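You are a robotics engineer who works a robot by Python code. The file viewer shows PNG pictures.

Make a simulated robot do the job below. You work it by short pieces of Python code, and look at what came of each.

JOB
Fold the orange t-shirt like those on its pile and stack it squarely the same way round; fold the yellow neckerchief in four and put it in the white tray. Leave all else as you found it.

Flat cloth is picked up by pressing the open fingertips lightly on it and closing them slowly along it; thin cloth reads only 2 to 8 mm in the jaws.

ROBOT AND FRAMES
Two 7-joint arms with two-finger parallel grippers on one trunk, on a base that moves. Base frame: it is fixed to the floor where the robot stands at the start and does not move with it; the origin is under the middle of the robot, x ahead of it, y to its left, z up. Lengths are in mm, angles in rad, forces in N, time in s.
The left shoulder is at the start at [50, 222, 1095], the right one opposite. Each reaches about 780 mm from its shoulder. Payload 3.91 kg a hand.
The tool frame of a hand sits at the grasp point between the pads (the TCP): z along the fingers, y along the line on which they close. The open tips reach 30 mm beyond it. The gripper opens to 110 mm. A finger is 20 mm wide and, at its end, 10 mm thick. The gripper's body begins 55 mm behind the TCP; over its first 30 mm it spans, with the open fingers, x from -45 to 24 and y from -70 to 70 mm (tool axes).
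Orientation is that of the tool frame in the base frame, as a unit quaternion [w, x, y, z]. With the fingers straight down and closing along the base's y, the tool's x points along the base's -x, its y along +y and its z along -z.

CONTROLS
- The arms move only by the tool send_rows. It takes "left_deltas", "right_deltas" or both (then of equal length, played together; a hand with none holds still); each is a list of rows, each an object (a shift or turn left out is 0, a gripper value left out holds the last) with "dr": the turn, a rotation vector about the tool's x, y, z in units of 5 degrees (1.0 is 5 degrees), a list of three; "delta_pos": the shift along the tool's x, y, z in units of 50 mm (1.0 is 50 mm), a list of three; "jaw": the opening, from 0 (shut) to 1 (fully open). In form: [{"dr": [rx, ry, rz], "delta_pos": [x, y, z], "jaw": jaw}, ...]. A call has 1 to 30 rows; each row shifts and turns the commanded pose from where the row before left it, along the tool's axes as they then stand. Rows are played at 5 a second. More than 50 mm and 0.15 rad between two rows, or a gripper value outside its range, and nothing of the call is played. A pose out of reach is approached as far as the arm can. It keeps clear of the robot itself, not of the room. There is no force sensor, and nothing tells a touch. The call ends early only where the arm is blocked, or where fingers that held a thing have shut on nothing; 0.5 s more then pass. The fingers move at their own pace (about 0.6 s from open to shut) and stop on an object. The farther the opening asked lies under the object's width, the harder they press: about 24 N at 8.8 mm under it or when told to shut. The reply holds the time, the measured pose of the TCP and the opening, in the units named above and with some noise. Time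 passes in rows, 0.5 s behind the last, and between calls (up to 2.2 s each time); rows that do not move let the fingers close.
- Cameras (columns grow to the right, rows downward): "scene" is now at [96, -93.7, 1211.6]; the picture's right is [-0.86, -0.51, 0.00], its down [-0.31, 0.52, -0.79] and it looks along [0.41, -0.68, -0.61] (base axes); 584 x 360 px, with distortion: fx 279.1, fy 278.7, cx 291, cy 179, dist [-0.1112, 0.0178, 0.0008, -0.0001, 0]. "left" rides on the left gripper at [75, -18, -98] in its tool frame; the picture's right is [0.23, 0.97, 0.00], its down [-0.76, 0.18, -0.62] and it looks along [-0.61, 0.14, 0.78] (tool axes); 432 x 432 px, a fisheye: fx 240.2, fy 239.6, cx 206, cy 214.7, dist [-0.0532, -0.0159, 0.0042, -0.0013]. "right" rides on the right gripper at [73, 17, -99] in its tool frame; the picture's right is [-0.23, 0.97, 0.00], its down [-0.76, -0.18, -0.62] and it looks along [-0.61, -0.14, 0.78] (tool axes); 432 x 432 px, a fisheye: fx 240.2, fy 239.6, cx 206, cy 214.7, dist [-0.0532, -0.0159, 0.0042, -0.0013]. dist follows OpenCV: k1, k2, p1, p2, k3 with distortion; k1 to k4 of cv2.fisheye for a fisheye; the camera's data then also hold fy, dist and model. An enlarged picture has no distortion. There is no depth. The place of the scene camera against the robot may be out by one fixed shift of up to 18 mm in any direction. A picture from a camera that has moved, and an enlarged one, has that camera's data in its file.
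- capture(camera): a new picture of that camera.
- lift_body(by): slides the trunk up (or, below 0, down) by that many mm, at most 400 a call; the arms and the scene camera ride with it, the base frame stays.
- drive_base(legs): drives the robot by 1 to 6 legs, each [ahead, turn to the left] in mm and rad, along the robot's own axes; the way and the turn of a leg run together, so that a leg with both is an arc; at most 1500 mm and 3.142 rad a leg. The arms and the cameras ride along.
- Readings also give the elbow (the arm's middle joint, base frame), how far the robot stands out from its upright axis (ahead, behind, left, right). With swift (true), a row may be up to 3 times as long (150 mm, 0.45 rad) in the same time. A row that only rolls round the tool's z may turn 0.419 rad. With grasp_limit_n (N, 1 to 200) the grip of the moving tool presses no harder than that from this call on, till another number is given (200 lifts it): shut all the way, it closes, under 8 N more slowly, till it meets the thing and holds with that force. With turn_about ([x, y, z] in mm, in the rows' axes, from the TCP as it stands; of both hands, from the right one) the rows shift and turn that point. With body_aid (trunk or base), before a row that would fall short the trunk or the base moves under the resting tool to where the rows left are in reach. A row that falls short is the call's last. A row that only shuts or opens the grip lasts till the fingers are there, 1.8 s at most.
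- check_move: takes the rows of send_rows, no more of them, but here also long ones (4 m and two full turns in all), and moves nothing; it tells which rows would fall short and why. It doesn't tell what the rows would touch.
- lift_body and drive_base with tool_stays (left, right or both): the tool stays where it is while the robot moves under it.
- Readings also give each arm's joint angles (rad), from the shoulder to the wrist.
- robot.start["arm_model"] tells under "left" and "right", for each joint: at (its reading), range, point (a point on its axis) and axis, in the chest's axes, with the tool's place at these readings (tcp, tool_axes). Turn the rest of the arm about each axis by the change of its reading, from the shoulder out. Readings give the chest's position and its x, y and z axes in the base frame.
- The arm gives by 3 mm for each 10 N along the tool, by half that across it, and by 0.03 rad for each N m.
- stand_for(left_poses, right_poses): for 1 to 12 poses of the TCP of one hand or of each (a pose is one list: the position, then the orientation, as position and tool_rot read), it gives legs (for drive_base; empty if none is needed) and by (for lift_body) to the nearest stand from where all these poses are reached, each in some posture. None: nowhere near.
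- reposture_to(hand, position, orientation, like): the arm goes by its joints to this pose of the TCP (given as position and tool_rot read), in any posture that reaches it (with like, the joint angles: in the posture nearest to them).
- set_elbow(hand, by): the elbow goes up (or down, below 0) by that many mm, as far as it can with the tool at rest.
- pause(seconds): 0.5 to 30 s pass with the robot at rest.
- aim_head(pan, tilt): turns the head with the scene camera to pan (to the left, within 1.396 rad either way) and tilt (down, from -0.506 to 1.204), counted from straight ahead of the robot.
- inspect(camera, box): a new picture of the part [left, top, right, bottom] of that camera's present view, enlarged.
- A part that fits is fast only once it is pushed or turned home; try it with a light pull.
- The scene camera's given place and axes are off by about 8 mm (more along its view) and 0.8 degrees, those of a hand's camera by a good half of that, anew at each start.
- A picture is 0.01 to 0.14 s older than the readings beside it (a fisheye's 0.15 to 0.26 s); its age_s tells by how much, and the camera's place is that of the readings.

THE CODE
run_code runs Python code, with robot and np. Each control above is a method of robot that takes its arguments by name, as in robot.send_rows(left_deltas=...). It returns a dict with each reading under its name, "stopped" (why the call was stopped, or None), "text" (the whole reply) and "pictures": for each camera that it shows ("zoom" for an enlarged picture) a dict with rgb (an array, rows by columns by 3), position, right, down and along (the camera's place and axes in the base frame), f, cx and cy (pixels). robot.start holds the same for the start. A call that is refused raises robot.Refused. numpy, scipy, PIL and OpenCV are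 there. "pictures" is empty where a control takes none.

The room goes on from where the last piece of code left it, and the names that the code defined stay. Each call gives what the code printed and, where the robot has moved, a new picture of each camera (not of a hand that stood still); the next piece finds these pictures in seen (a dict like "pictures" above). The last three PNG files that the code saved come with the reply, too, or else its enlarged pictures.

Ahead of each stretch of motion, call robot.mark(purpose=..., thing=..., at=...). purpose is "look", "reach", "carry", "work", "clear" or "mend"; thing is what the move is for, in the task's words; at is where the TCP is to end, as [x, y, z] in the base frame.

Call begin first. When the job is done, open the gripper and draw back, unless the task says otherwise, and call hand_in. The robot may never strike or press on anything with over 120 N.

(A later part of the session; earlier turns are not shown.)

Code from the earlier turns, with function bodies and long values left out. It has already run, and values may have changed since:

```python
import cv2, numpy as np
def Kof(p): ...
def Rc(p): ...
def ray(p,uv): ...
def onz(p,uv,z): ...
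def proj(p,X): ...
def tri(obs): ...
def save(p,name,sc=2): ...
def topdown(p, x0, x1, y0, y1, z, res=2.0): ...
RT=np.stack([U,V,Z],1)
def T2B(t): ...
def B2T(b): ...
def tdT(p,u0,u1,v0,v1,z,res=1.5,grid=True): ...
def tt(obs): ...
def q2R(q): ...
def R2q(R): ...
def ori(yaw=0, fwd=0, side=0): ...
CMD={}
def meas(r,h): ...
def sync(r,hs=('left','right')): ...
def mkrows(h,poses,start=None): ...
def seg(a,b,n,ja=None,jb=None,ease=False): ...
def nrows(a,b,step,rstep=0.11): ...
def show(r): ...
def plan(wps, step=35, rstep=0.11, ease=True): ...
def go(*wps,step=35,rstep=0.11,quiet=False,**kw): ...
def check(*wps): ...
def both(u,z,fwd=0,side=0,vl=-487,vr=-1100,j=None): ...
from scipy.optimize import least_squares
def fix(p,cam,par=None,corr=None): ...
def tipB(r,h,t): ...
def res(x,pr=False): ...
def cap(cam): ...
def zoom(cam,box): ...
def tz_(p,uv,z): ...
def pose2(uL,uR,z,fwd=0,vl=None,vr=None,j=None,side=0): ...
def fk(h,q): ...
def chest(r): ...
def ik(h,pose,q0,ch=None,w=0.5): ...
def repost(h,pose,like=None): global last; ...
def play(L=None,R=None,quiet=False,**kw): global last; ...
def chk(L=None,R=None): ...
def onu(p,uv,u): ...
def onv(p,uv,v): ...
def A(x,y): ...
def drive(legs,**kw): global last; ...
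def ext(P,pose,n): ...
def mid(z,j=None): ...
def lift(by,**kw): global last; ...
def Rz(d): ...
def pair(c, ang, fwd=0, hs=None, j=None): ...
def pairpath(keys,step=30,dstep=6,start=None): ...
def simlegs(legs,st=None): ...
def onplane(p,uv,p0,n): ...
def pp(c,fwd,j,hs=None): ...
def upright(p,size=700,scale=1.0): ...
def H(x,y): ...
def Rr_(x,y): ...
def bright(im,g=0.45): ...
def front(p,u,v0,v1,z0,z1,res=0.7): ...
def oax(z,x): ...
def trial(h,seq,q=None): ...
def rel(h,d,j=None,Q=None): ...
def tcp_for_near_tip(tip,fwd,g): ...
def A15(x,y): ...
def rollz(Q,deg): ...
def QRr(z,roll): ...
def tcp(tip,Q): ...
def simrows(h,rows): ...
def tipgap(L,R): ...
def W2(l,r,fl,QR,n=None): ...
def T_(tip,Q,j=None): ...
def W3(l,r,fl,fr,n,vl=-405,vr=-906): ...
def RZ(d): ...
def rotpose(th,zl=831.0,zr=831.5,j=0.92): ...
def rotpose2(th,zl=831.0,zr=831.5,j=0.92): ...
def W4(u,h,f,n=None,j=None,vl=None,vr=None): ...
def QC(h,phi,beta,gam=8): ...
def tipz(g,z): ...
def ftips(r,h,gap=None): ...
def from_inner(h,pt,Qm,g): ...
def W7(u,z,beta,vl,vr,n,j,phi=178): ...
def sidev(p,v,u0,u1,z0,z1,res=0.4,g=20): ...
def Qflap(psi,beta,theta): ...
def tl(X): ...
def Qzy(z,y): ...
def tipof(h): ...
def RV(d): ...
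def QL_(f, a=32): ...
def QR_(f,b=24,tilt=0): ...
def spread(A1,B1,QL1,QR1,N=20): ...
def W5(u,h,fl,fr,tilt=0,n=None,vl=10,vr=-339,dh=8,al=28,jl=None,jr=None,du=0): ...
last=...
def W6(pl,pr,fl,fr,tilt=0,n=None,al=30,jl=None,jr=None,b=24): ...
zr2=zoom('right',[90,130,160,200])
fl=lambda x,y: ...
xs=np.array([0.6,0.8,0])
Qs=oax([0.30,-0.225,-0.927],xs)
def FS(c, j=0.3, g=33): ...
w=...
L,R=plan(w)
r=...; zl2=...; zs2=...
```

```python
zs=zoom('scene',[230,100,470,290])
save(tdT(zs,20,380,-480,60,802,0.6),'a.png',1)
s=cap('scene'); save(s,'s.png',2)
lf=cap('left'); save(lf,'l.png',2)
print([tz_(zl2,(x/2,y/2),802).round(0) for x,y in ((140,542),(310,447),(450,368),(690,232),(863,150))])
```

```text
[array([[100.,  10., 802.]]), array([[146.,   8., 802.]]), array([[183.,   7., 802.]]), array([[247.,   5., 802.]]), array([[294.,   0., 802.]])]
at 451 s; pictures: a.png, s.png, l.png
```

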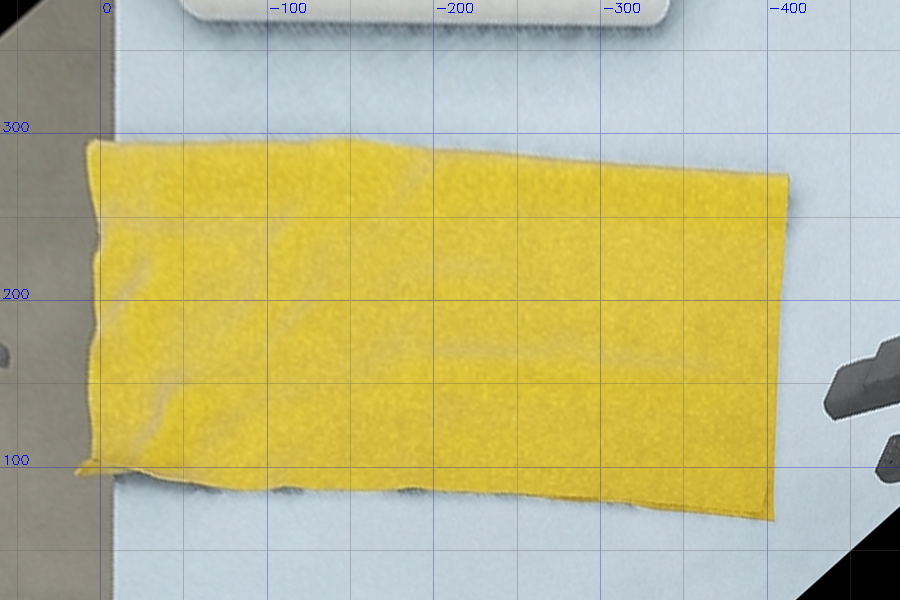

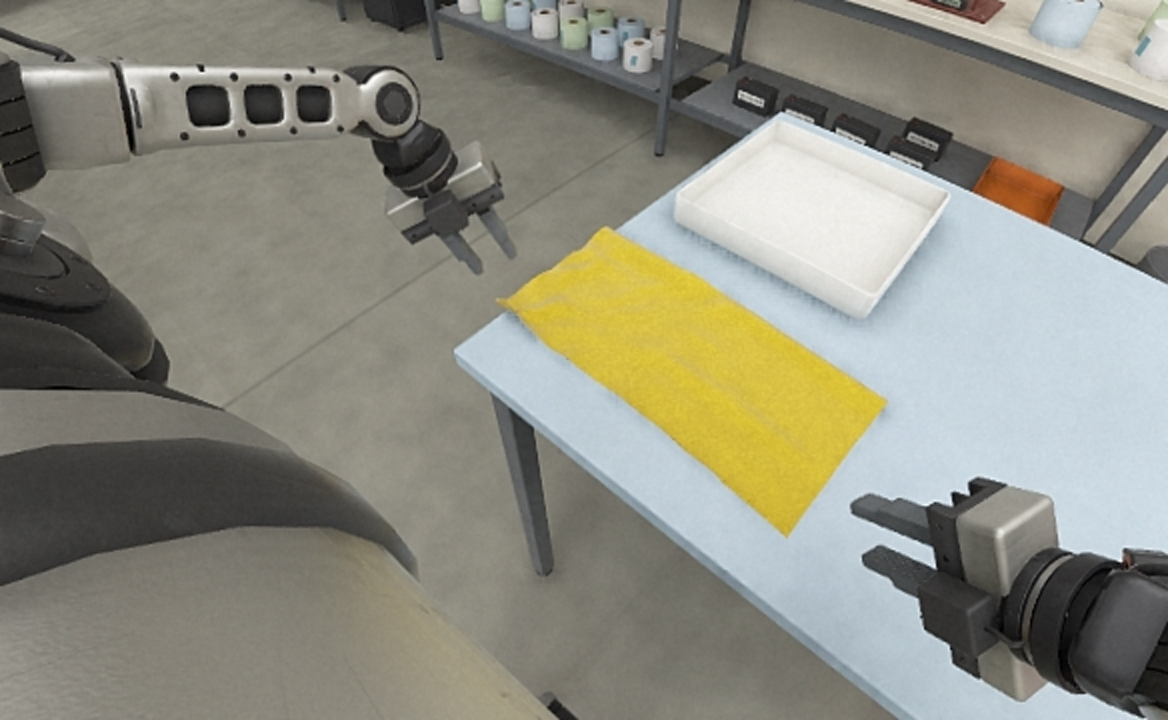

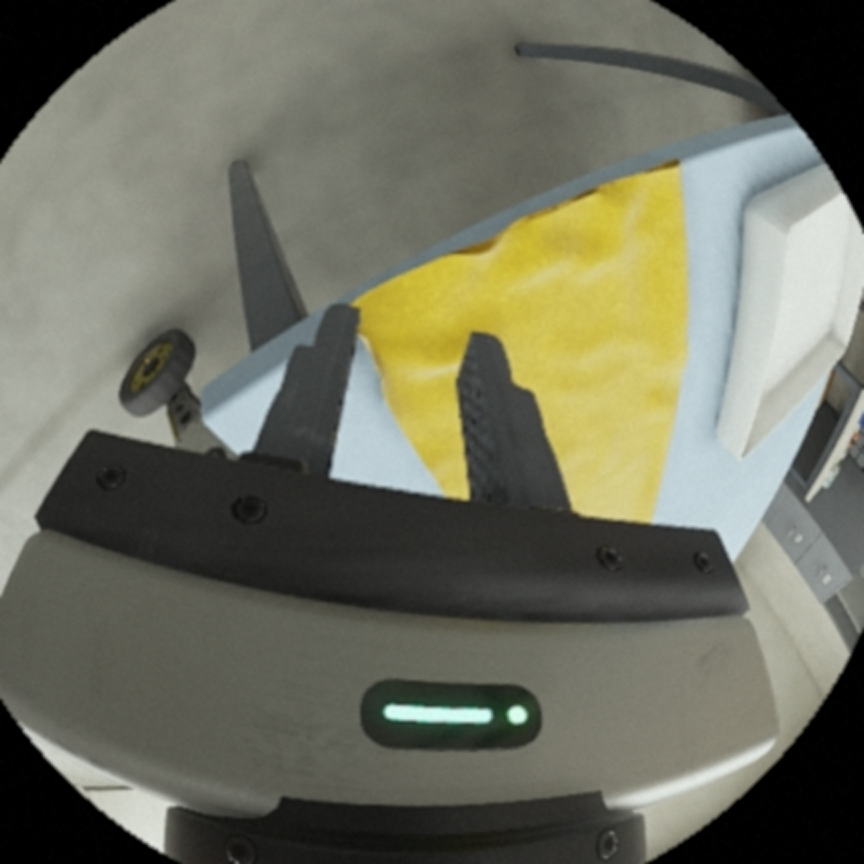

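```python
robot.mark(purpose='look',thing='floor beside the table',at=[float(a) for a in T2B(CMD['left'][0])])
r=robot.aim_head(pan=1.39,tilt=0.55); last=r
s=cap('scene'); save(s,'s.png',2)
save(tdT(s,-1600,1800,-800,2200,0,4),'a.png',1)
rr=cap('right'); save(np.array(rr['rgb'])[::-1,::-1],'r.png',2)
print(last['text'])
```

```text
t: 452.3
left_position: [364.4, -391.2, 886.5]
left_tool_rot: [0.183, 0.942, 0.276, 0.053]
left_finger_gap: 32.9
left_joint angles: [0.574, 1.48, -0.951, 1.593, 1.745, -0.888, -2.278]
left_elbow: [75.0, -237.0, 1169.0]
right_position: [153.7, -828.1, 919.0]
right_tool_rot: [-0.34, 0.859, -0.355, 0.14]
right_finger_gap: 32.7
right_joint angles: [1.159, 0.777, -1.7, 2.236, 0.682, -0.763, -0.977]
right_elbow: [-60.0, -1177.0, 1106.0]
trunk travel left (down, up): [-441.0, 41.0]
robot x, y, heading: [-167.4, -701.7, -0.329]
stands out: [450.0, 290.0, 580.0, 480.0]
chest position: [-169.8, -700.6, 1198.9]
chest axes: [[0.9475, -0.3199, 0.0], [0.3199, 0.9475, 0.0], [0.0, 0.0, 1.0]]
head pan, tilt: [1.388, 0.552]
at 452 s; pictures: scene, s.png, a.png, r.png
```

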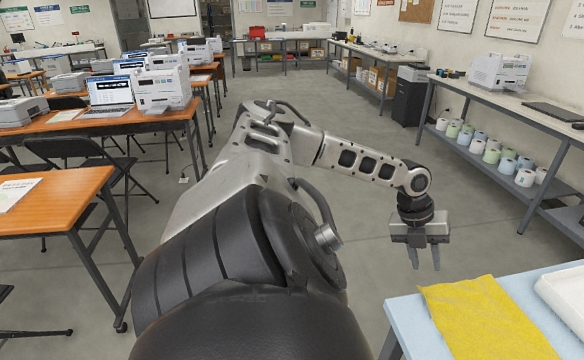

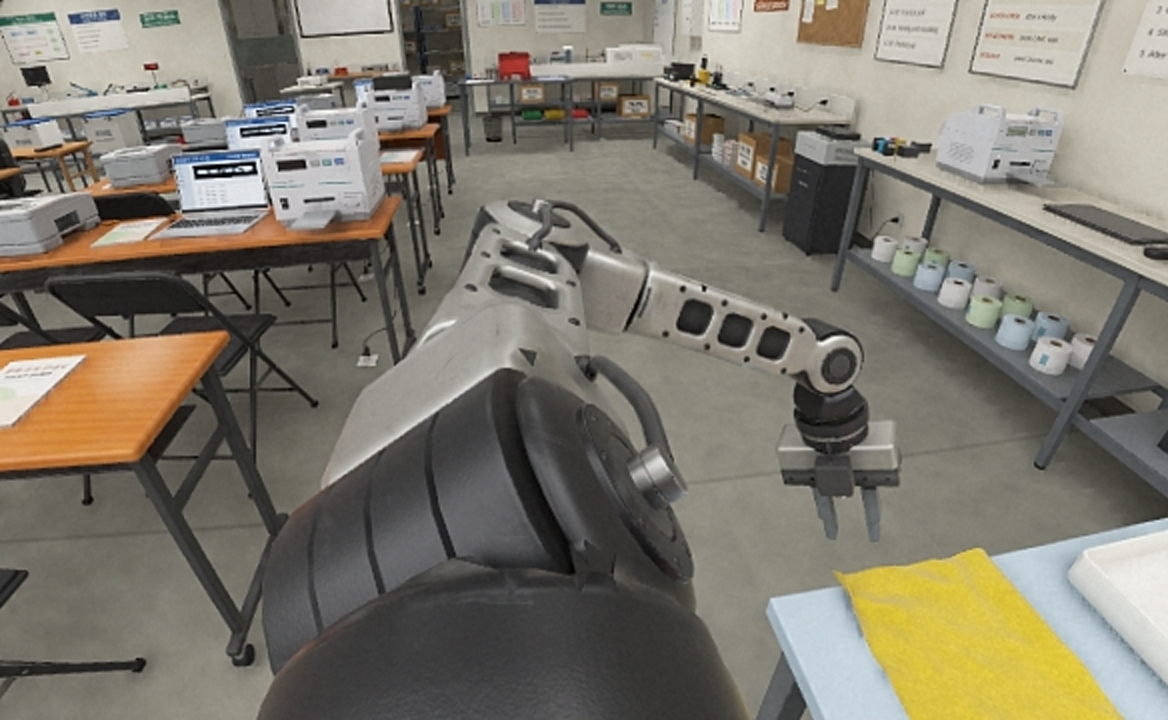

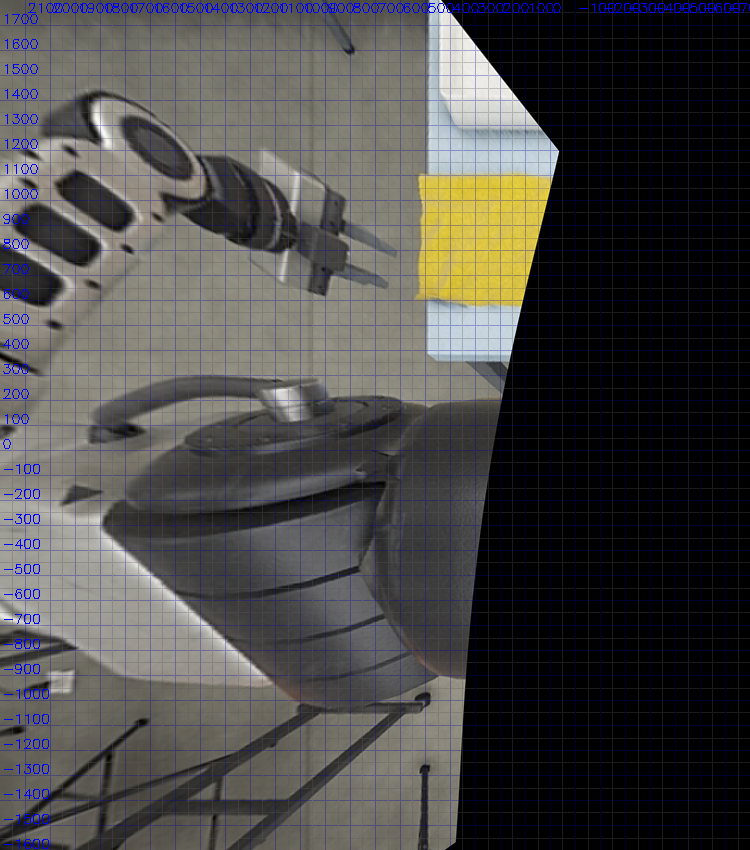

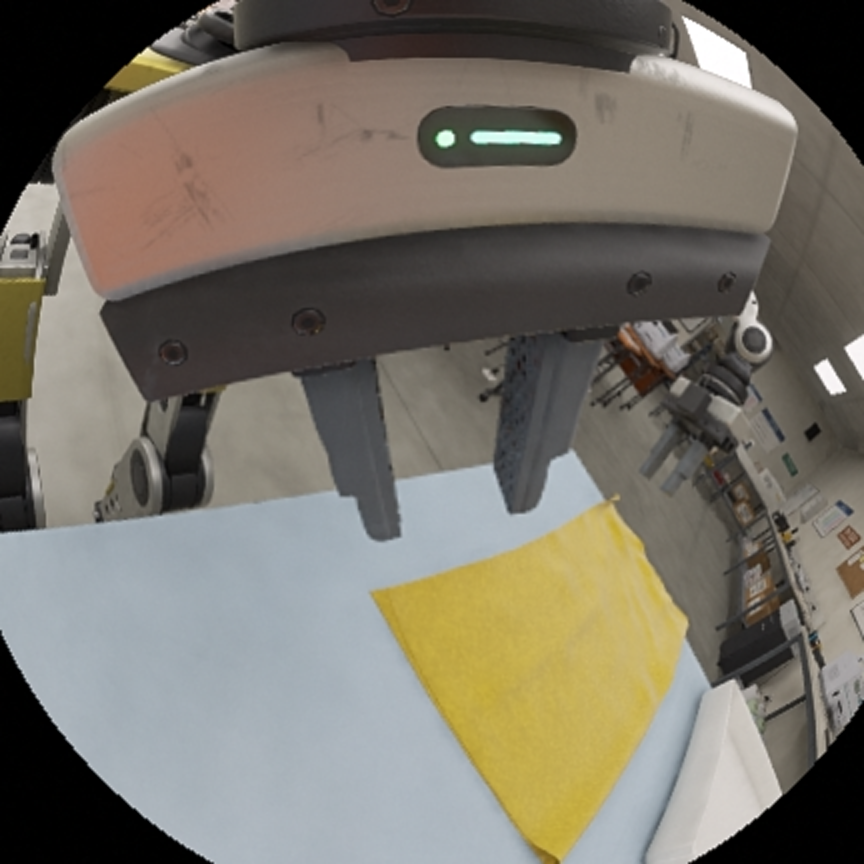

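```python
def Q2(h,f,yi=8,hd=-90):  # hands for the stand at the left side; yi = yaw inward
    return RZ(hd+(-yi if h=='left' else yi))@ori(-90 if h=='left' else 90,f)
def seqs(base1,base2):
    out={}
    for h,ug,ut in (('left',280,600),('right',110,430)):
        S=[('pre',base1,[ug,60,800],80),('grasp',base1,[ug,3,803],85),('lift',base1,[ug,-10,1050],60),('top',base2,[ut,-50,1255],50),('touch',base2,[ut,-90,1195],45),('apex',base2,[ut,-285,1000],50),('down',base2,[ut,-105,815],35)]
        out[h]=[(n,b,tcp(t,Q2(h,f)),Q2(h,f)) for n,b,t,f in S]
    return out
q0={'left':np.array([0.6,0.7,-0.8,1.9,1.2,-1.0,-1.2]),'right':np.array([0.6,0.7,-0.8,1.9,1.2,-1.0,-1.2])}
for b1,b2 in (((380,420,1200,-90),(380,420,1200,-90)),((300,450,1200,-90),(430,350,1200,-90)),((380,420,1200,-112),(380,420,1200,-75))):
    print(b1,b2); S=seqs(b1,b2)
    for h in S: trial(h,S[h],q0[h])
def pose7(P,Q): return [float(a) for a in T2B(P)]+[float(a) for a in R2q(RT@Q)]
S=seqs(b1,b2)
r=robot.stand_for(left_poses=[pose7(x[2],x[3]) for x in S['left']],right_poses=[pose7(x[2],x[3]) for x in S['right']]); print(r['text'])
if r.get('legs'): print(simlegs(r['legs']))
```

```text
(380, 420, 1200, -90) (380, 420, 1200, -90)
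  left pre [-0.05 -0.04 -1.19  1.39 -1.52 -1.04  0.08] err 0 [572. 376. 903.]
  left grasp [ 0.09 -0.07 -1.16  1.24 -1.55 -1.    0.21] err 0 [562. 334. 907.]
  left lift [ 0.3  -0.39 -0.95  1.98 -0.7  -1.63 -1.06] err 0 [474. 279. 947.]
  left top [ 1.02 -0.39  0.21  2.22 -0.41 -2.   -2.09] err 68 [ 493.  124. 1072.]
  left touch [ 0.98 -0.39  0.28  2.08 -0.41 -2.   -2.12] err 41 [ 494.  129. 1061.]
  left apex [ 0.9  -0.29  0.5   1.29 -0.19 -1.24 -2.1 ] err 0 [ 527.  133. 1036.]
  left down [ 0.28 -0.39  0.42  1.75 -0.13 -1.33 -2.18] err 0 [496. 276. 938.]
  right pre [-0.68  0.31  0.02  1.86 -0.    0.23 -1.31] err 0 [ 66. 532. 967.]
  right grasp [-0.48  0.31 -0.02  1.71 -0.    0.27 -1.3 ] err 0 [ 68. 484. 939.]
  right lift [-0.79  1.54  0.6   2.5   0.5  -0.83 -0.4 ] err 11 [-140.  358. 1189.]
  right top [-0.95  2.56  1.57  2.06  1.31 -1.17 -0.17] err 83 [  10.  159. 1350.]
  right touch [-1.14  2.56  1.55  2.01  1.21 -1.13 -0.23] err 88 [  10.  134. 1307.]
  right apex [-1.14  2.56  0.96  1.75  0.85 -0.45 -0.08] err 183 [   7.  131. 1296.]
  right down [-1.14  2.56  0.71  2.06  0.75 -0.45  0.21] err 202 [   4.  132. 1292.]
(300, 450, 1200, -90) (430, 350, 1200, -90)
  left pre [-0.16  0.11 -0.94  1.6  -1.55 -0.8   0.06] err 0 [540. 436. 904.]
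  left grasp [-0.    0.08 -0.93  1.43 -1.61 -0.78  0.21] err 0 [531. 389. 902.]
  left lift [ 0.36 -0.19 -0.78  2.16 -0.48 -1.65 -1.14] err 0 [452. 285. 934.]
  left top [ 0.77 -0.39 -0.14  2.5  -0.46 -2.   -1.89] err 97 [ 536.   96. 1016.]
  left touch [ 0.69 -0.39 -0.06  2.4  -0.4  -2.   -1.91] err 71 [ 538.  110. 1001.]
  left apex [ 0.64 -0.33  0.23  1.67 -0.16 -1.4  -1.93] err 0 [560. 116. 984.]
  left down [-0.03 -0.39  0.15  2.01 -0.15 -1.33 -2.  ] err 0 [541. 289. 923.]
  right pre [-0.57  0.09 -0.08  1.86 -0.28  0.12 -1.27] err 0 [ 53. 543. 940.]
  right grasp [-0.38  0.07 -0.07  1.69 -0.27  0.19 -1.26] err 0 [ 58. 492. 917.]
  right lift [ 0.22  0.34 -0.16  2.49  0.22 -1.58 -1.27] err 0 [-17. 319. 929.]
  right top [ 1.86  0.24 -1.07  2.07  1.18 -2.   -0.09] err 0 [ 154.   22. 1293.]
  right touch [ 1.73  0.29 -1.17  2.02  1.09 -1.88 -0.15] err 0 [ 141.   14. 1253.]
  right apex [ 1.38  0.26 -1.5   1.44  0.59 -1.16 -0.37] err 0 [ 149.   13. 1146.]
  right down [ 1.05  0.32 -1.7   1.77  0.4  -1.32 -0.06] err 0 [ 132.   51. 1055.]
(380, 420, 1200, -112) (380, 420, 1200, -75)
  left pre [-0.12  0.1  -1.05  1.56 -1.49 -1.29  0.11] err 0 [589. 309. 903.]
  left grasp [-0.    0.12 -1.01  1.47 -1.49 -1.23  0.2 ] err 0 [582. 274. 903.]
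  left lift [ 0.26 -0.21 -0.77  2.26 -0.84 -1.79 -1.07] err 0 [465. 236. 925.]
  left top [ 1.04 -0.39  0.01  1.98 -0.1  -2.   -1.82] err 46 [ 562.  161. 1078.]
  left touch [ 1.01 -0.39  0.03  1.82 -0.12 -2.   -1.85] err 20 [ 562.  164. 1071.]
  left apex [ 1.04 -0.3   0.12  0.84 -0.02 -1.04 -1.88] err 0 [ 590.  160. 1072.]
  left down [ 0.34 -0.31  0.03  1.49 -0.08 -1.27 -1.98] err 0 [549. 295. 940.]
  right pre [-0.23  0.48 -0.48  1.72  0.22  0.1  -1.48] err 0 [ 51. 545. 935.]
  right grasp [-0.04  0.4  -0.55  1.52  0.22  0.2  -1.46] err 0 [ 54. 490. 921.]
  right lift [ 0.5   0.48 -0.45  2.24  0.53 -1.33 -1.26] err 0 [-19. 373. 973.]
  right top [ 1.85  0.39 -1.15  1.96  1.09 -2.   -0.13] err 0 [ 155.   29. 1286.]
  right touch [ 1.73  0.45 -1.22  1.91  1.03 -1.87 -0.19] err 0 [ 141.   22. 1249.]
  right apex [ 1.39  0.41 -1.47  1.29  0.61 -1.13 -0.38] err 0 [ 154.   21. 1151.]
  right down [ 1.07  0.45 -1.61  1.64  0.46 -1.29 -0.03] err 0 [ 134.   52. 1065.]
legs: None
by: None
at 452 s; pictures: scene
```

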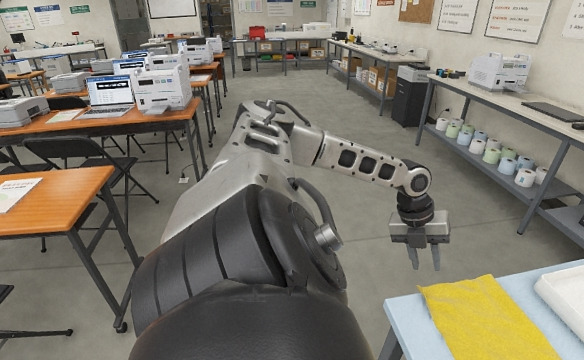

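```python
qn=np.array([1.0,0.6,-1.3,1.6,0.8,-1.0,-0.8])
def trial2(h,seq):
    for name,base,P,Q in seq:
        ch=(np.array(base[:3],float),Rz(base[3])); q=qn.copy()
        loc=(ch[1].T@(np.array(P,float)-ch[0]),ch[1].T@Q)
        q,e,el=ik(h,loc,q,(np.zeros(3),np.eye(3)))
        sh=ch[0]+ch[1]@np.array([50,222 if h=='left' else -222,0]); wr=P-190*Q[:,2]
        print(' ',h,name.ljust(6),q.round(2),'err %.0f'%e,(ch[0]+ch[1]@el).round(0),'d %.0f'%np.linalg.norm(wr-sh))
for b1,b2 in (((370,450,1200,-110),(400,380,1240,-75)),((370,430,1200,-108),(370,430,1240,-72)),((300,480,1200,-100),(370,370,1240,-65))):
    print(b1,b2); S=seqs(b1,b2)
    for h in S: trial2(h,S[h])
```

```text
(370, 450, 1200, -110) (400, 380, 1240, -75)
  left pre    [ 0.57  0.22 -1.84  1.56 -0.77 -1.81  0.4 ] err 0 [553. 165. 950.] d 444
  left grasp  [ 0.65  0.24 -1.83  1.44 -0.77 -1.71  0.47] err 0 [552. 147. 963.] d 466
  left lift   [ 1.37  0.39 -1.55  2.21  0.36 -2.    0.18] err 0 [ 556.   34. 1144.] d 298
  left top    [ 1.59  0.69 -0.99  2.15  1.17 -1.59 -0.63] err 0 [ 861.  204. 1257.] d 314
  left touch  [ 1.49  0.64 -1.08  2.03  1.07 -1.52 -0.7 ] err 0 [ 850.  191. 1228.] d 343
  left apex   [ 1.22  0.27 -1.29  1.12  0.75 -0.8  -0.99] err 0 [ 757.  138. 1145.] d 517
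  left down   [ 0.84  0.52 -1.4   1.57  0.48 -0.92 -0.72] err 0 [ 806.  228. 1064.] d 443
  right pre    [ 0.75  0.78 -1.87  1.68 -1.23 -0.9   0.74] err 0 [ -91.  405. 1032.] d 421
  right grasp  [ 0.88  0.61 -1.99  1.46 -1.23 -0.97  0.91] err 0 [ -68.  352. 1033.] d 463
  right lift   [ 1.05  0.85 -1.13  2.17  0.57 -1.02 -0.7 ] err 0 [-119.  377. 1104.] d 309
  right top    [ 1.87  0.46 -1.23  2.19  1.18 -2.    0.08] err 0 [ 155.   -8. 1327.] d 304
  right touch  [ 1.56  0.48 -1.14  2.14  0.95 -2.   -0.09] err 0 [ 153.  -21. 1246.] d 317
  right apex   [ 1.12  0.48 -1.24  1.5   0.38 -1.24 -0.4 ] err 0 [ 145.    3. 1128.] d 455
  right down   [ 0.73  0.48 -1.37  1.72  0.2  -1.35 -0.15] err 0 [ 131.   65. 1038.] d 413
(370, 430, 1200, -108) (370, 430, 1240, -72)
  left pre    [ 0.56  0.18 -1.88  1.56 -0.78 -1.83  0.39] err 0 [552. 159. 946.] d 445
  left grasp  [ 0.63  0.2  -1.87  1.45 -0.78 -1.74  0.46] err 0 [552. 139. 958.] d 465
  left lift   [ 1.48  0.31 -1.65  2.23  0.47 -2.    0.31] err 0 [ 546.   17. 1173.] d 295
  left top    [ 1.57  0.62 -1.02  1.91  1.13 -1.47 -0.82] err 0 [ 827.  261. 1251.] d 370
  left touch  [ 1.49  0.55 -1.1   1.76  1.08 -1.4  -0.89] err 0 [ 811.  244. 1228.] d 403
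  left apex   [ 1.3  -0.05 -1.17  0.48  1.04 -0.64 -1.52] err 0 [ 655.  168. 1168.] d 578
  left down   [ 0.94  0.38 -1.41  1.26  0.68 -0.79 -0.94] err 0 [ 756.  260. 1076.] d 496
  right pre    [ 0.73  0.84 -1.9   1.74 -1.25 -0.97  0.74] err 0 [ -98.  386. 1037.] d 408
  right grasp  [ 0.84  0.69 -1.98  1.54 -1.25 -1.02  0.88] err 0 [ -77.  338. 1034.] d 447
  right lift   [ 1.01  0.96 -1.11  2.28  0.55 -1.03 -0.65] err 0 [-128.  368. 1109.] d 282
  right top    [ 1.75  0.44 -1.19  2.03  1.   -2.   -0.08] err 0 [ 153.   22. 1297.] d 342
  right touch  [ 1.52  0.46 -1.12  1.96  0.84 -1.94 -0.22] err 0 [ 149.   17. 1234.] d 360
  right apex   [ 1.19  0.41 -1.26  1.24  0.43 -1.13 -0.46] err 0 [ 160.   33. 1141.] d 500
  right down   [ 0.8   0.43 -1.34  1.53  0.28 -1.27 -0.18] err 0 [ 137.   87. 1050.] d 451
(300, 480, 1200, -100) (370, 370, 1240, -65)
  left pre    [ 0.58  0.36 -1.81  1.64 -0.85 -1.59  0.38] err 0 [568. 226. 959.] d 430
  left grasp  [ 0.67  0.33 -1.82  1.47 -0.85 -1.5   0.48] err 0 [557. 207. 971.] d 461
  left lift   [ 1.08  0.45 -1.26  2.21  0.16 -1.82 -0.23] err 0 [ 578.  130. 1076.] d 298
  left top    [ 1.58  0.58 -1.01  2.04  1.18 -1.49 -0.77] err 0 [ 837.  249. 1254.] d 341
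  left touch  [ 1.5   0.51 -1.1   1.9   1.1  -1.43 -0.84] err 0 [ 824.  230. 1229.] d 372
  left apex   [ 1.25  0.04 -1.29  0.88  0.9  -0.72 -1.24] err 0 [ 707.  158. 1151.] d 546
  left down   [ 0.9   0.38 -1.45  1.43  0.6  -0.85 -0.89] err 0 [ 771.  254. 1066.] d 468
  right pre    [ 0.64  0.73 -1.77  1.73 -1.1  -1.06  0.57] err 0 [-133.  368. 1009.] d 411
  right grasp  [ 0.76  0.61 -1.85  1.52 -1.11 -1.06  0.73] err 0 [-110.  327. 1012.] d 453
  right lift   [ 1.03  0.81 -1.13  2.23  0.42 -1.22 -0.53] err 0 [-162.  317. 1096.] d 294
  right top    [ 2.04  0.54 -1.37  2.24  1.33 -2.    0.27] err 0 [ 166.  -40. 1363.] d 290
  right touch  [ 1.72  0.6  -1.29  2.22  1.1  -2.    0.13] err 0 [ 157.  -62. 1284.] d 296
  right apex   [ 1.06  0.66 -1.2   1.67  0.36 -1.35 -0.29] err 0 [ 129.  -39. 1127.] d 422
  right down   [ 0.67  0.58 -1.34  1.81  0.17 -1.44 -0.01] err 0 [ 127.   19. 1040.] d 392
at 452 s; pictures: none, as the robot has not moved
```

```python
tgt=np.array([370,455,np.radians(-108)])
c,C=chest(last); h0=np.arctan2(C[1,0],C[0,0]); st=(-288.1,-452.6,h0)
def endpose(legs,st=st,path=False):
    u,v,h=st; P=[]
    for a,t in legs:
        for i in range(40):
            h+=t/80; u+=a/40*np.cos(h); v+=a/40*np.sin(h); h+=t/80; P.append((u,v,h))
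    return np.array(P) if path else np.array([u,v,h])
t1=1.62; t3=-1.25; t2=tgt[2]-h0-t1-t3
sol=least_squares(lambda x:(endpose([[0,t1],[x[0],0],[x[1],t2],[60,t3]])-tgt)[:2],[500,900])
legs=[[0,t1],[sol.x[0],0],[sol.x[1],t2],[60,t3]]; print(np.round(legs,3)); P=endpose(legs,path=True)
print(P[39::10].round(2)); print('min to leg',np.hypot(P[:,0]-45,P[:,1]+50).min(),'to corner',np.hypot(P[:,0]-5,P[:,1]).min())
def reloc(P_,Q_,frm,to):
    Rf=Rz(np.degrees(frm[2])); Rt=Rz(np.degrees(to[2]))
    p=Rf.T@(np.array(P_)-[frm[0],frm[1],0]); return Rt@p+[to[0],to[1],0], Rt@Rf.T@Q_
pl=reloc(tcp([282,50,930],Q2('left',68)),Q2('left',68),tgt,st); pr=reloc(tcp([108,50,930],Q2('right',68)),Q2('right',68),tgt,st)
print(pl[0],pr[0])
L,R=plan([dict(left=(pl[0],pl[1],0.42),right=(pr[0],pr[1],0.42))],step=35,rstep=0.105)
print(len(L)); r=chk(L,R)
for a,b in zip(L[::2],R[::2]): print((a[0]+30*a[1][:,2]).round(0),(b[0]+30*b[1][:,2]).round(0),round(min((b[0]+b[1]@np.array([x,y,z]))[2] for x in (-45,24,90) for y in (-66,66) for z in (-55,-110))))
```

```text
[[  0.     1.62]
 [577.16   0.  ]
 [993.61  -2.29]
 [ 60.    -1.25]]
[[-288.1  -452.6     1.66]
 [-300.29 -308.82    1.66]
 [-312.48 -165.05    1.66]
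 [-324.68  -21.27    1.66]
 [-336.87  122.5     1.66]
 [-287.77  362.59    1.08]
 [-116.43  537.78    0.51]
 [ 122.51  592.2    -0.06]
 [ 352.82  508.48   -0.63]
 [ 363.32  497.85   -0.95]
 [ 370.05  484.52   -1.26]
 [ 372.35  469.75   -1.57]
 [ 370.    455.     -1.88]]
min to leg 365.932547504382 to corner 330.36112164354546
[  95.34 -402.37  941.24] [ 157.58 -573.12  941.24]
13
every row is in reach
[110.  -2. 862.] [  71. -444.  898.] 913
[113. -59. 871.] [  87. -460.  903.] 911
[ 116. -132.  883.] [ 108. -481.  908.] 907
[ 119. -211.  897.] [ 130. -504.  915.] 905
[ 121. -288.  910.] [ 152. -526.  921.] 902
[ 122. -352.  922.] [ 170. -546.  926.] 901
[ 123. -397.  930.] [ 182. -560.  930.] 901
at 452 s; pictures: scene
```

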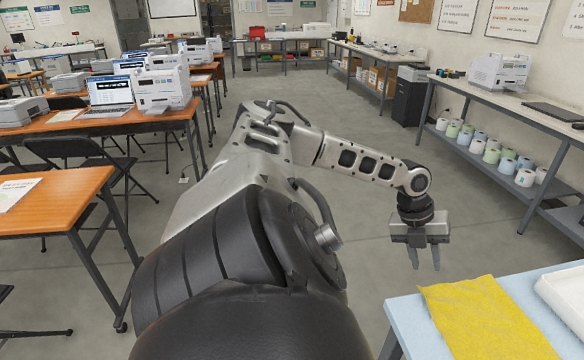

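```python
robot.mark(purpose='reach',thing='yellow neckerchief',at=[float(a) for a in T2B([108,35,803])])
r=play(L,R)
if not r['stopped']:
    r=robot.aim_head(pan=0.1,tilt=0.9); last=r
    r=drive(legs)
    s=cap('scene'); save(s,'s.png',2)
    save(tdT(s,-50,720,-480,80,801,0.9),'a.png',1)
```

```text
NOTE ["left joints allow a turn about the tool's z of: [3.142, -1.222]", "right joints allow a turn about the tool's z of: [4.538, -3.665]"]
left at [  95.24 -401.75  941.8 ] err [-0.1   0.62  0.56] rot err 0.003 gap 45.9 q [0.408, 0.26, -1.293, 2.087, -0.728, -1.745, -0.302] elbow [-129.54 -166.49  933.  ]
right at [ 158.01 -572.81  941.6 ] err [0.42 0.31 0.36] rot err 0.003 gap 44.7 q [0.646, 1.023, -1.281, 2.201, -0.255, -0.721, -0.229] elbow [-116.06 -912.83 1066.  ]
t 455.4 base [-288.09 -452.63] hd 0.032 chest [-290.76 -452.36 1199.6 ] stopped None
left at [267.61  28.99 941.3 ] err [0. 0. 0.] rot err 0.000 gap 45.9 q [0.405, 0.265, -1.29, 2.093, -0.724, -1.74, -0.304] elbow [573.54 142.78 933.  ]
right at [ 85.17  39.42 941.1 ] err [0. 0. 0.] rot err 0.000 gap 44.7 q [0.644, 1.021, -1.278, 2.201, -0.253, -0.721, -0.23] elbow [-117.41  427.06 1066.  ]
t 473.1 base [377.61 400.7 ] hd -1.945 chest [ 373.76  403.53 1199.6 ] stopped None
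NOTE ['cut short: leg 3']
at 473 s; pictures: scene, right, left, s.png, a.png
```

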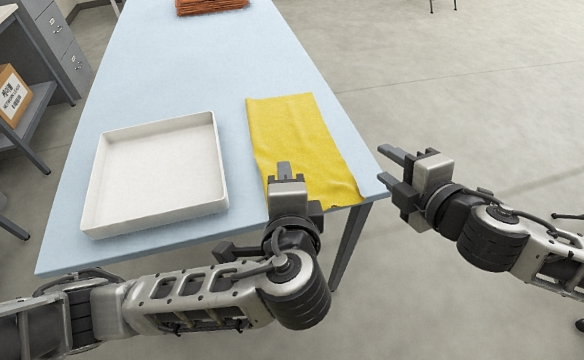

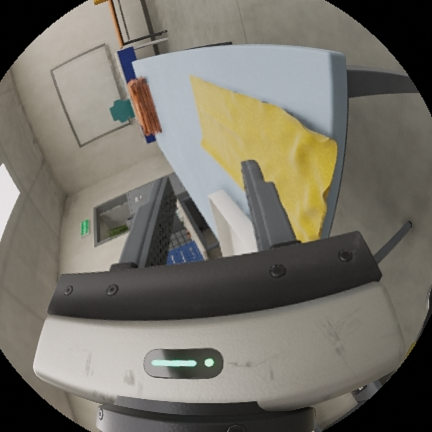

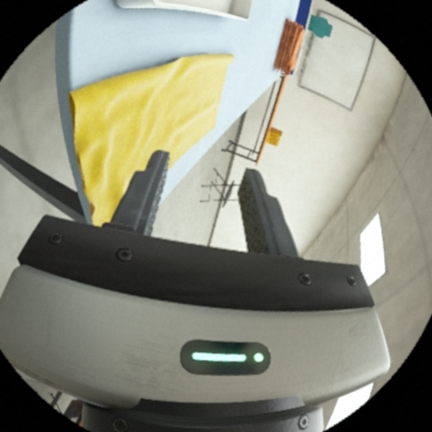

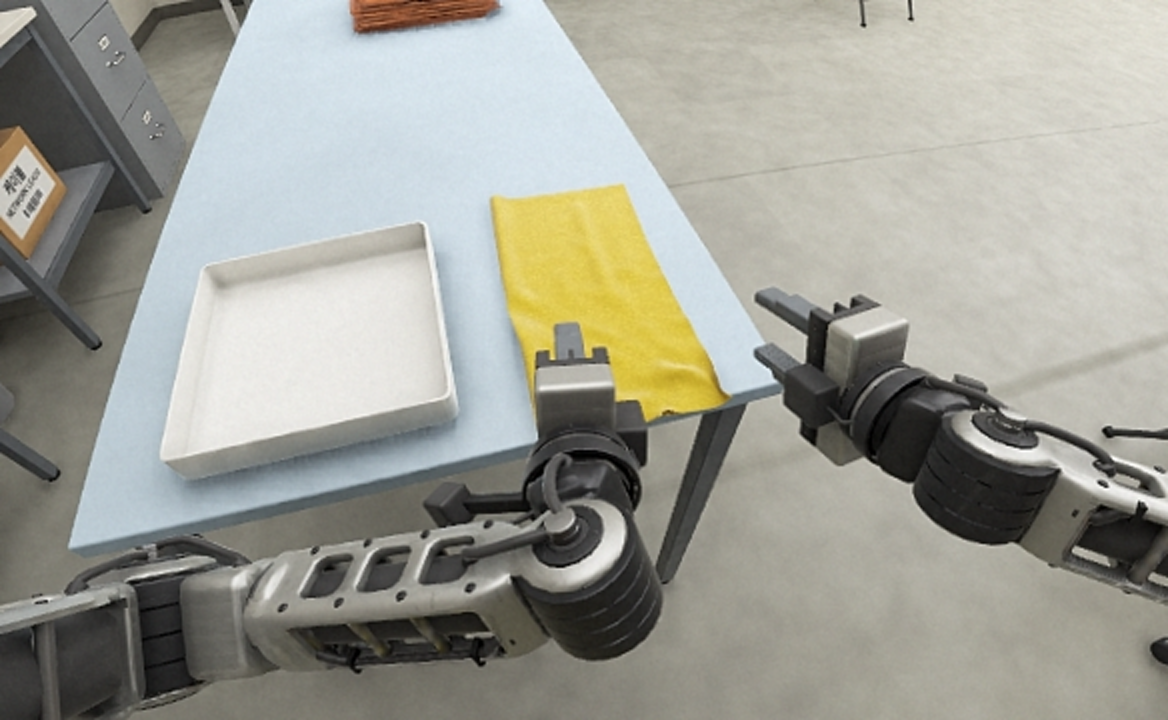

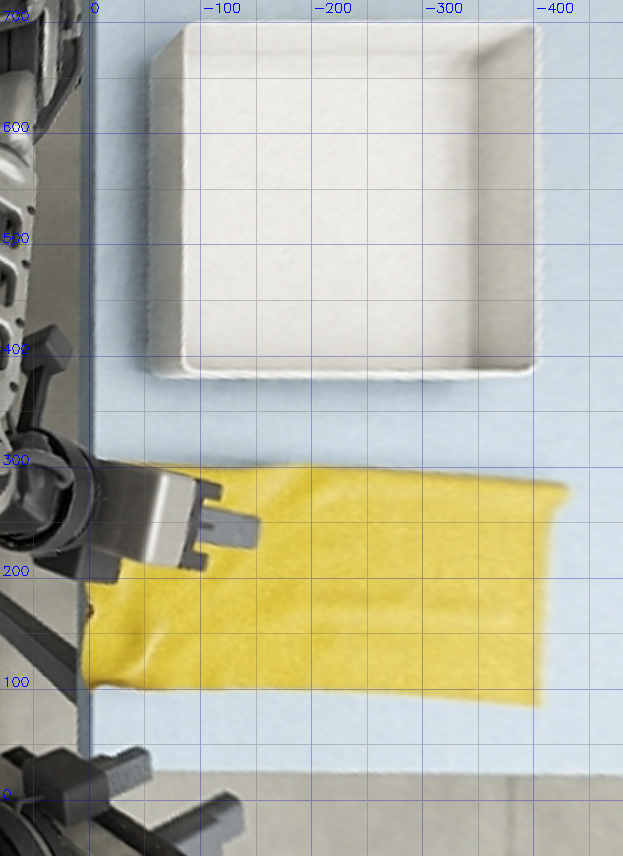

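```python
print(r['text']); print({k:v for k,v in r.items() if k not in('pictures','text')})
print(endpose(legs), endpose(legs[:3]))
zl=zoom('left',[0,0,260,280]); save(zl,'zl.png',2)
zr=zoom('right',[150,20,400,270]); save(zr,'zr.png',2)
```

```text
t: 473.1
left_position: [522.6, -447.4, 941.3]
left_tool_rot: [0.536, 0.797, -0.23, -0.155]
left_finger_gap: 45.9
left_joint angles: [0.405, 0.265, -1.29, 2.093, -0.724, -1.74, -0.304]
left_elbow: [849.0, -449.0, 933.0]
right_position: [355.6, -373.2, 941.1]
right_tool_rot: [-0.079, 0.117, 0.821, -0.554]
right_finger_gap: 44.7
right_joint angles: [0.644, 1.021, -1.278, 2.201, -0.253, -0.721, -0.23]
right_elbow: [303.0, 61.0, 1066.0]
trunk travel left (down, up): [-442.0, 41.0]
robot x, y, heading: [756.8, -138.5, -2.306]
stands out: [480.0, 290.0, 340.0, 530.0]
chest position: [754.2, -134.5, 1199.6]
chest axes: [[-0.6701, -0.7423, -0.0002], [0.7423, -0.6701, -0.0002], [0.0, -0.0002, 1.0]]
head pan, tilt: [0.098, 0.902]
cut short: leg 3
{'stopped': None, 't': 473.1, 'left_position': [522.6, -447.4, 941.3], 'left_tool_rot': [0.536, 0.797, -0.23, -0.155], 'left_finger_gap': 45.9, 'left_joint angles': [0.405, 0.265, -1.29, 2.093, -0.724, -1.74, -0.304], 'left_elbow': [849.0, -449.0, 933.0], 'right_position': [355.6, -373.2, 941.1], 'right_tool_rot': [-0.079, 0.117, 0.821, -0.554], 'right_finger_gap': 44.7, 'right_joint angles': [0.644, 1.021, -1.278, 2.201, -0.253, -0.721, -0.23], 'right_elbow': [303.0, 61.0, 1066.0], 'trunk travel left (down, up)': [-442.0, 41.0], 'robot x, y, heading': [756.8, -138.5, -2.306], 'stands out': [480.0, 290.0, 340.0, 530.0], 'chest position': [754.2, -134.5, 1199.6], 'chest axes': [[-0.6701, -0.7423, -0.0002], [0.7423, -0.6701, -0.0002], [0.0, -0.0002, 1.0]], 'head pan, tilt': [0.098, 0.902], 'cut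 short': 'leg 3'}
[370.   455.    -1.88] [352.82 508.48  -0.63]
at 473 s; pictures: zl.png, zr.png
```

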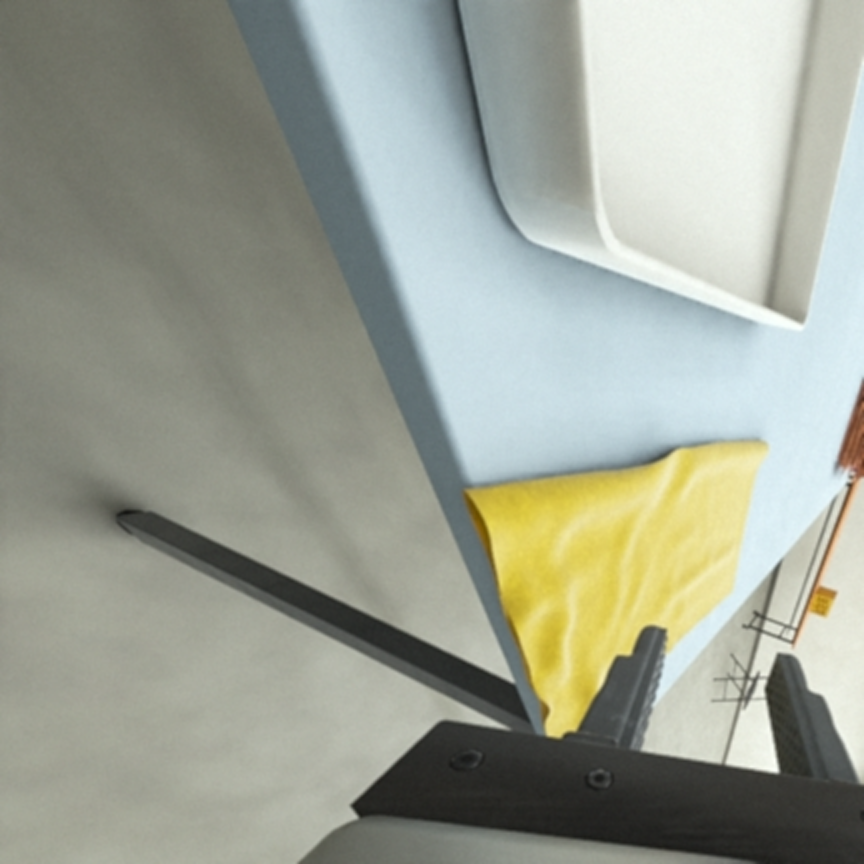

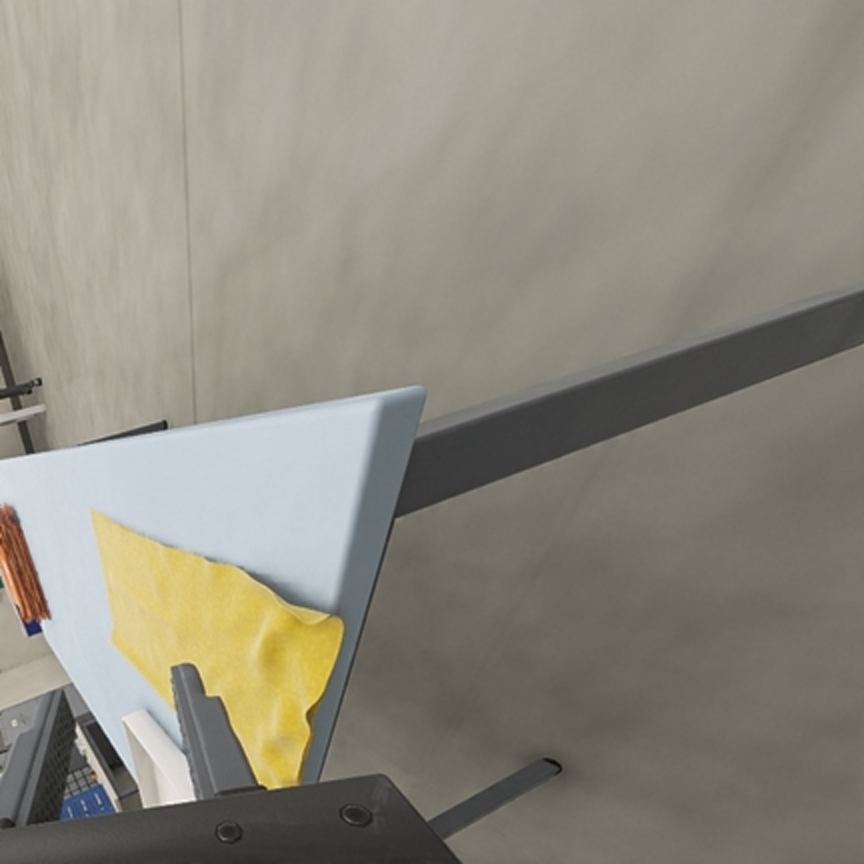

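```python
P2=lambda x,y:(x/2,y/2)
print('L edge top',[tz_(zl,P2(*p),798).round(0)[0] for p in ((305,10),(380,225),(455,455))])
print('L edge bot',[tz_(zl,P2(*p),772).round(0)[0] for p in ((232,10),(330,250),(440,500),(520,690))])
print('R edge top',[tz_(zr,P2(*p),798).round(0)[0] for p in ((382,402),(345,560),(338,600))])
print('R edge bot',[tz_(zr,P2(*p),772).round(0)[0] for p in ((424,392),(390,520),(350,670),(320,778))])
print('R near edge',[tz_(zr,P2(*p),798).round(0)[0] for p in ((380,394),(200,425),(20,457))])
print('fold corner',tz_(zl,P2(466,491),802).round(0),'far corners',tz_(zl,P2(766,443),804).round(0),tz_(zl,P2(731,591),801).round(0),tz_(zr,P2(92,509),801).round(0))
print('A',tz_(zr,P2(342,622),806).round(0))
print('tray',[tz_(zl,P2(*p),z).round(0)[0] for p,z in (((528,240),800),((490,170),800),((460,20),800),((605,245),840),((583,10),840),((803,327),840),((862,70),840))])
zl2=zoom('left',[40,70,160,250]); save(zl2,'zl.png',2)
zr2=zoom('right',[270,110,370,250]); save(zr2,'zr.png',2)
zs=zoom('scene',[300,160,400,225]); save(zs,'zs.png',2)
```

```text
L edge top [array([391.,  -5., 798.]), array([362.,  -5., 798.]), array([307.,  -3., 798.])]
L edge bot [array([390.,  -5., 772.]), array([355.,  -4., 772.]), array([283.,  -6., 772.]), array([153.,  -7., 772.])]
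R edge top [array([ 17.,  -2., 798.]), array([ 73.,  -3., 798.]), array([ 93.,  -2., 798.])]
R edge bot [array([ 18.,  -5., 772.]), array([ 63.,  -4., 772.]), array([147.,  -3., 772.]), array([252.,  -3., 772.])]
R near edge [array([ 15.,  -4., 798.]), array([  14., -127.,  798.]), array([  11., -770.,  798.])]
fold corner [[295.   0. 802.]] far corners [[ 275. -412.  804.]] [[  83. -391.  801.]] [[  74. -374.  801.]]
A [[ 98.   9. 806.]]
tray [array([369., -62., 800.]), array([381., -50., 800.]), array([404., -50., 800.]), array([370., -57., 840.]), array([407., -54., 840.]), array([ 371., -337.,  840.]), array([ 483., -344.,  840.])]
at 473 s; pictures: zl.png, zr.png, zs.png
```

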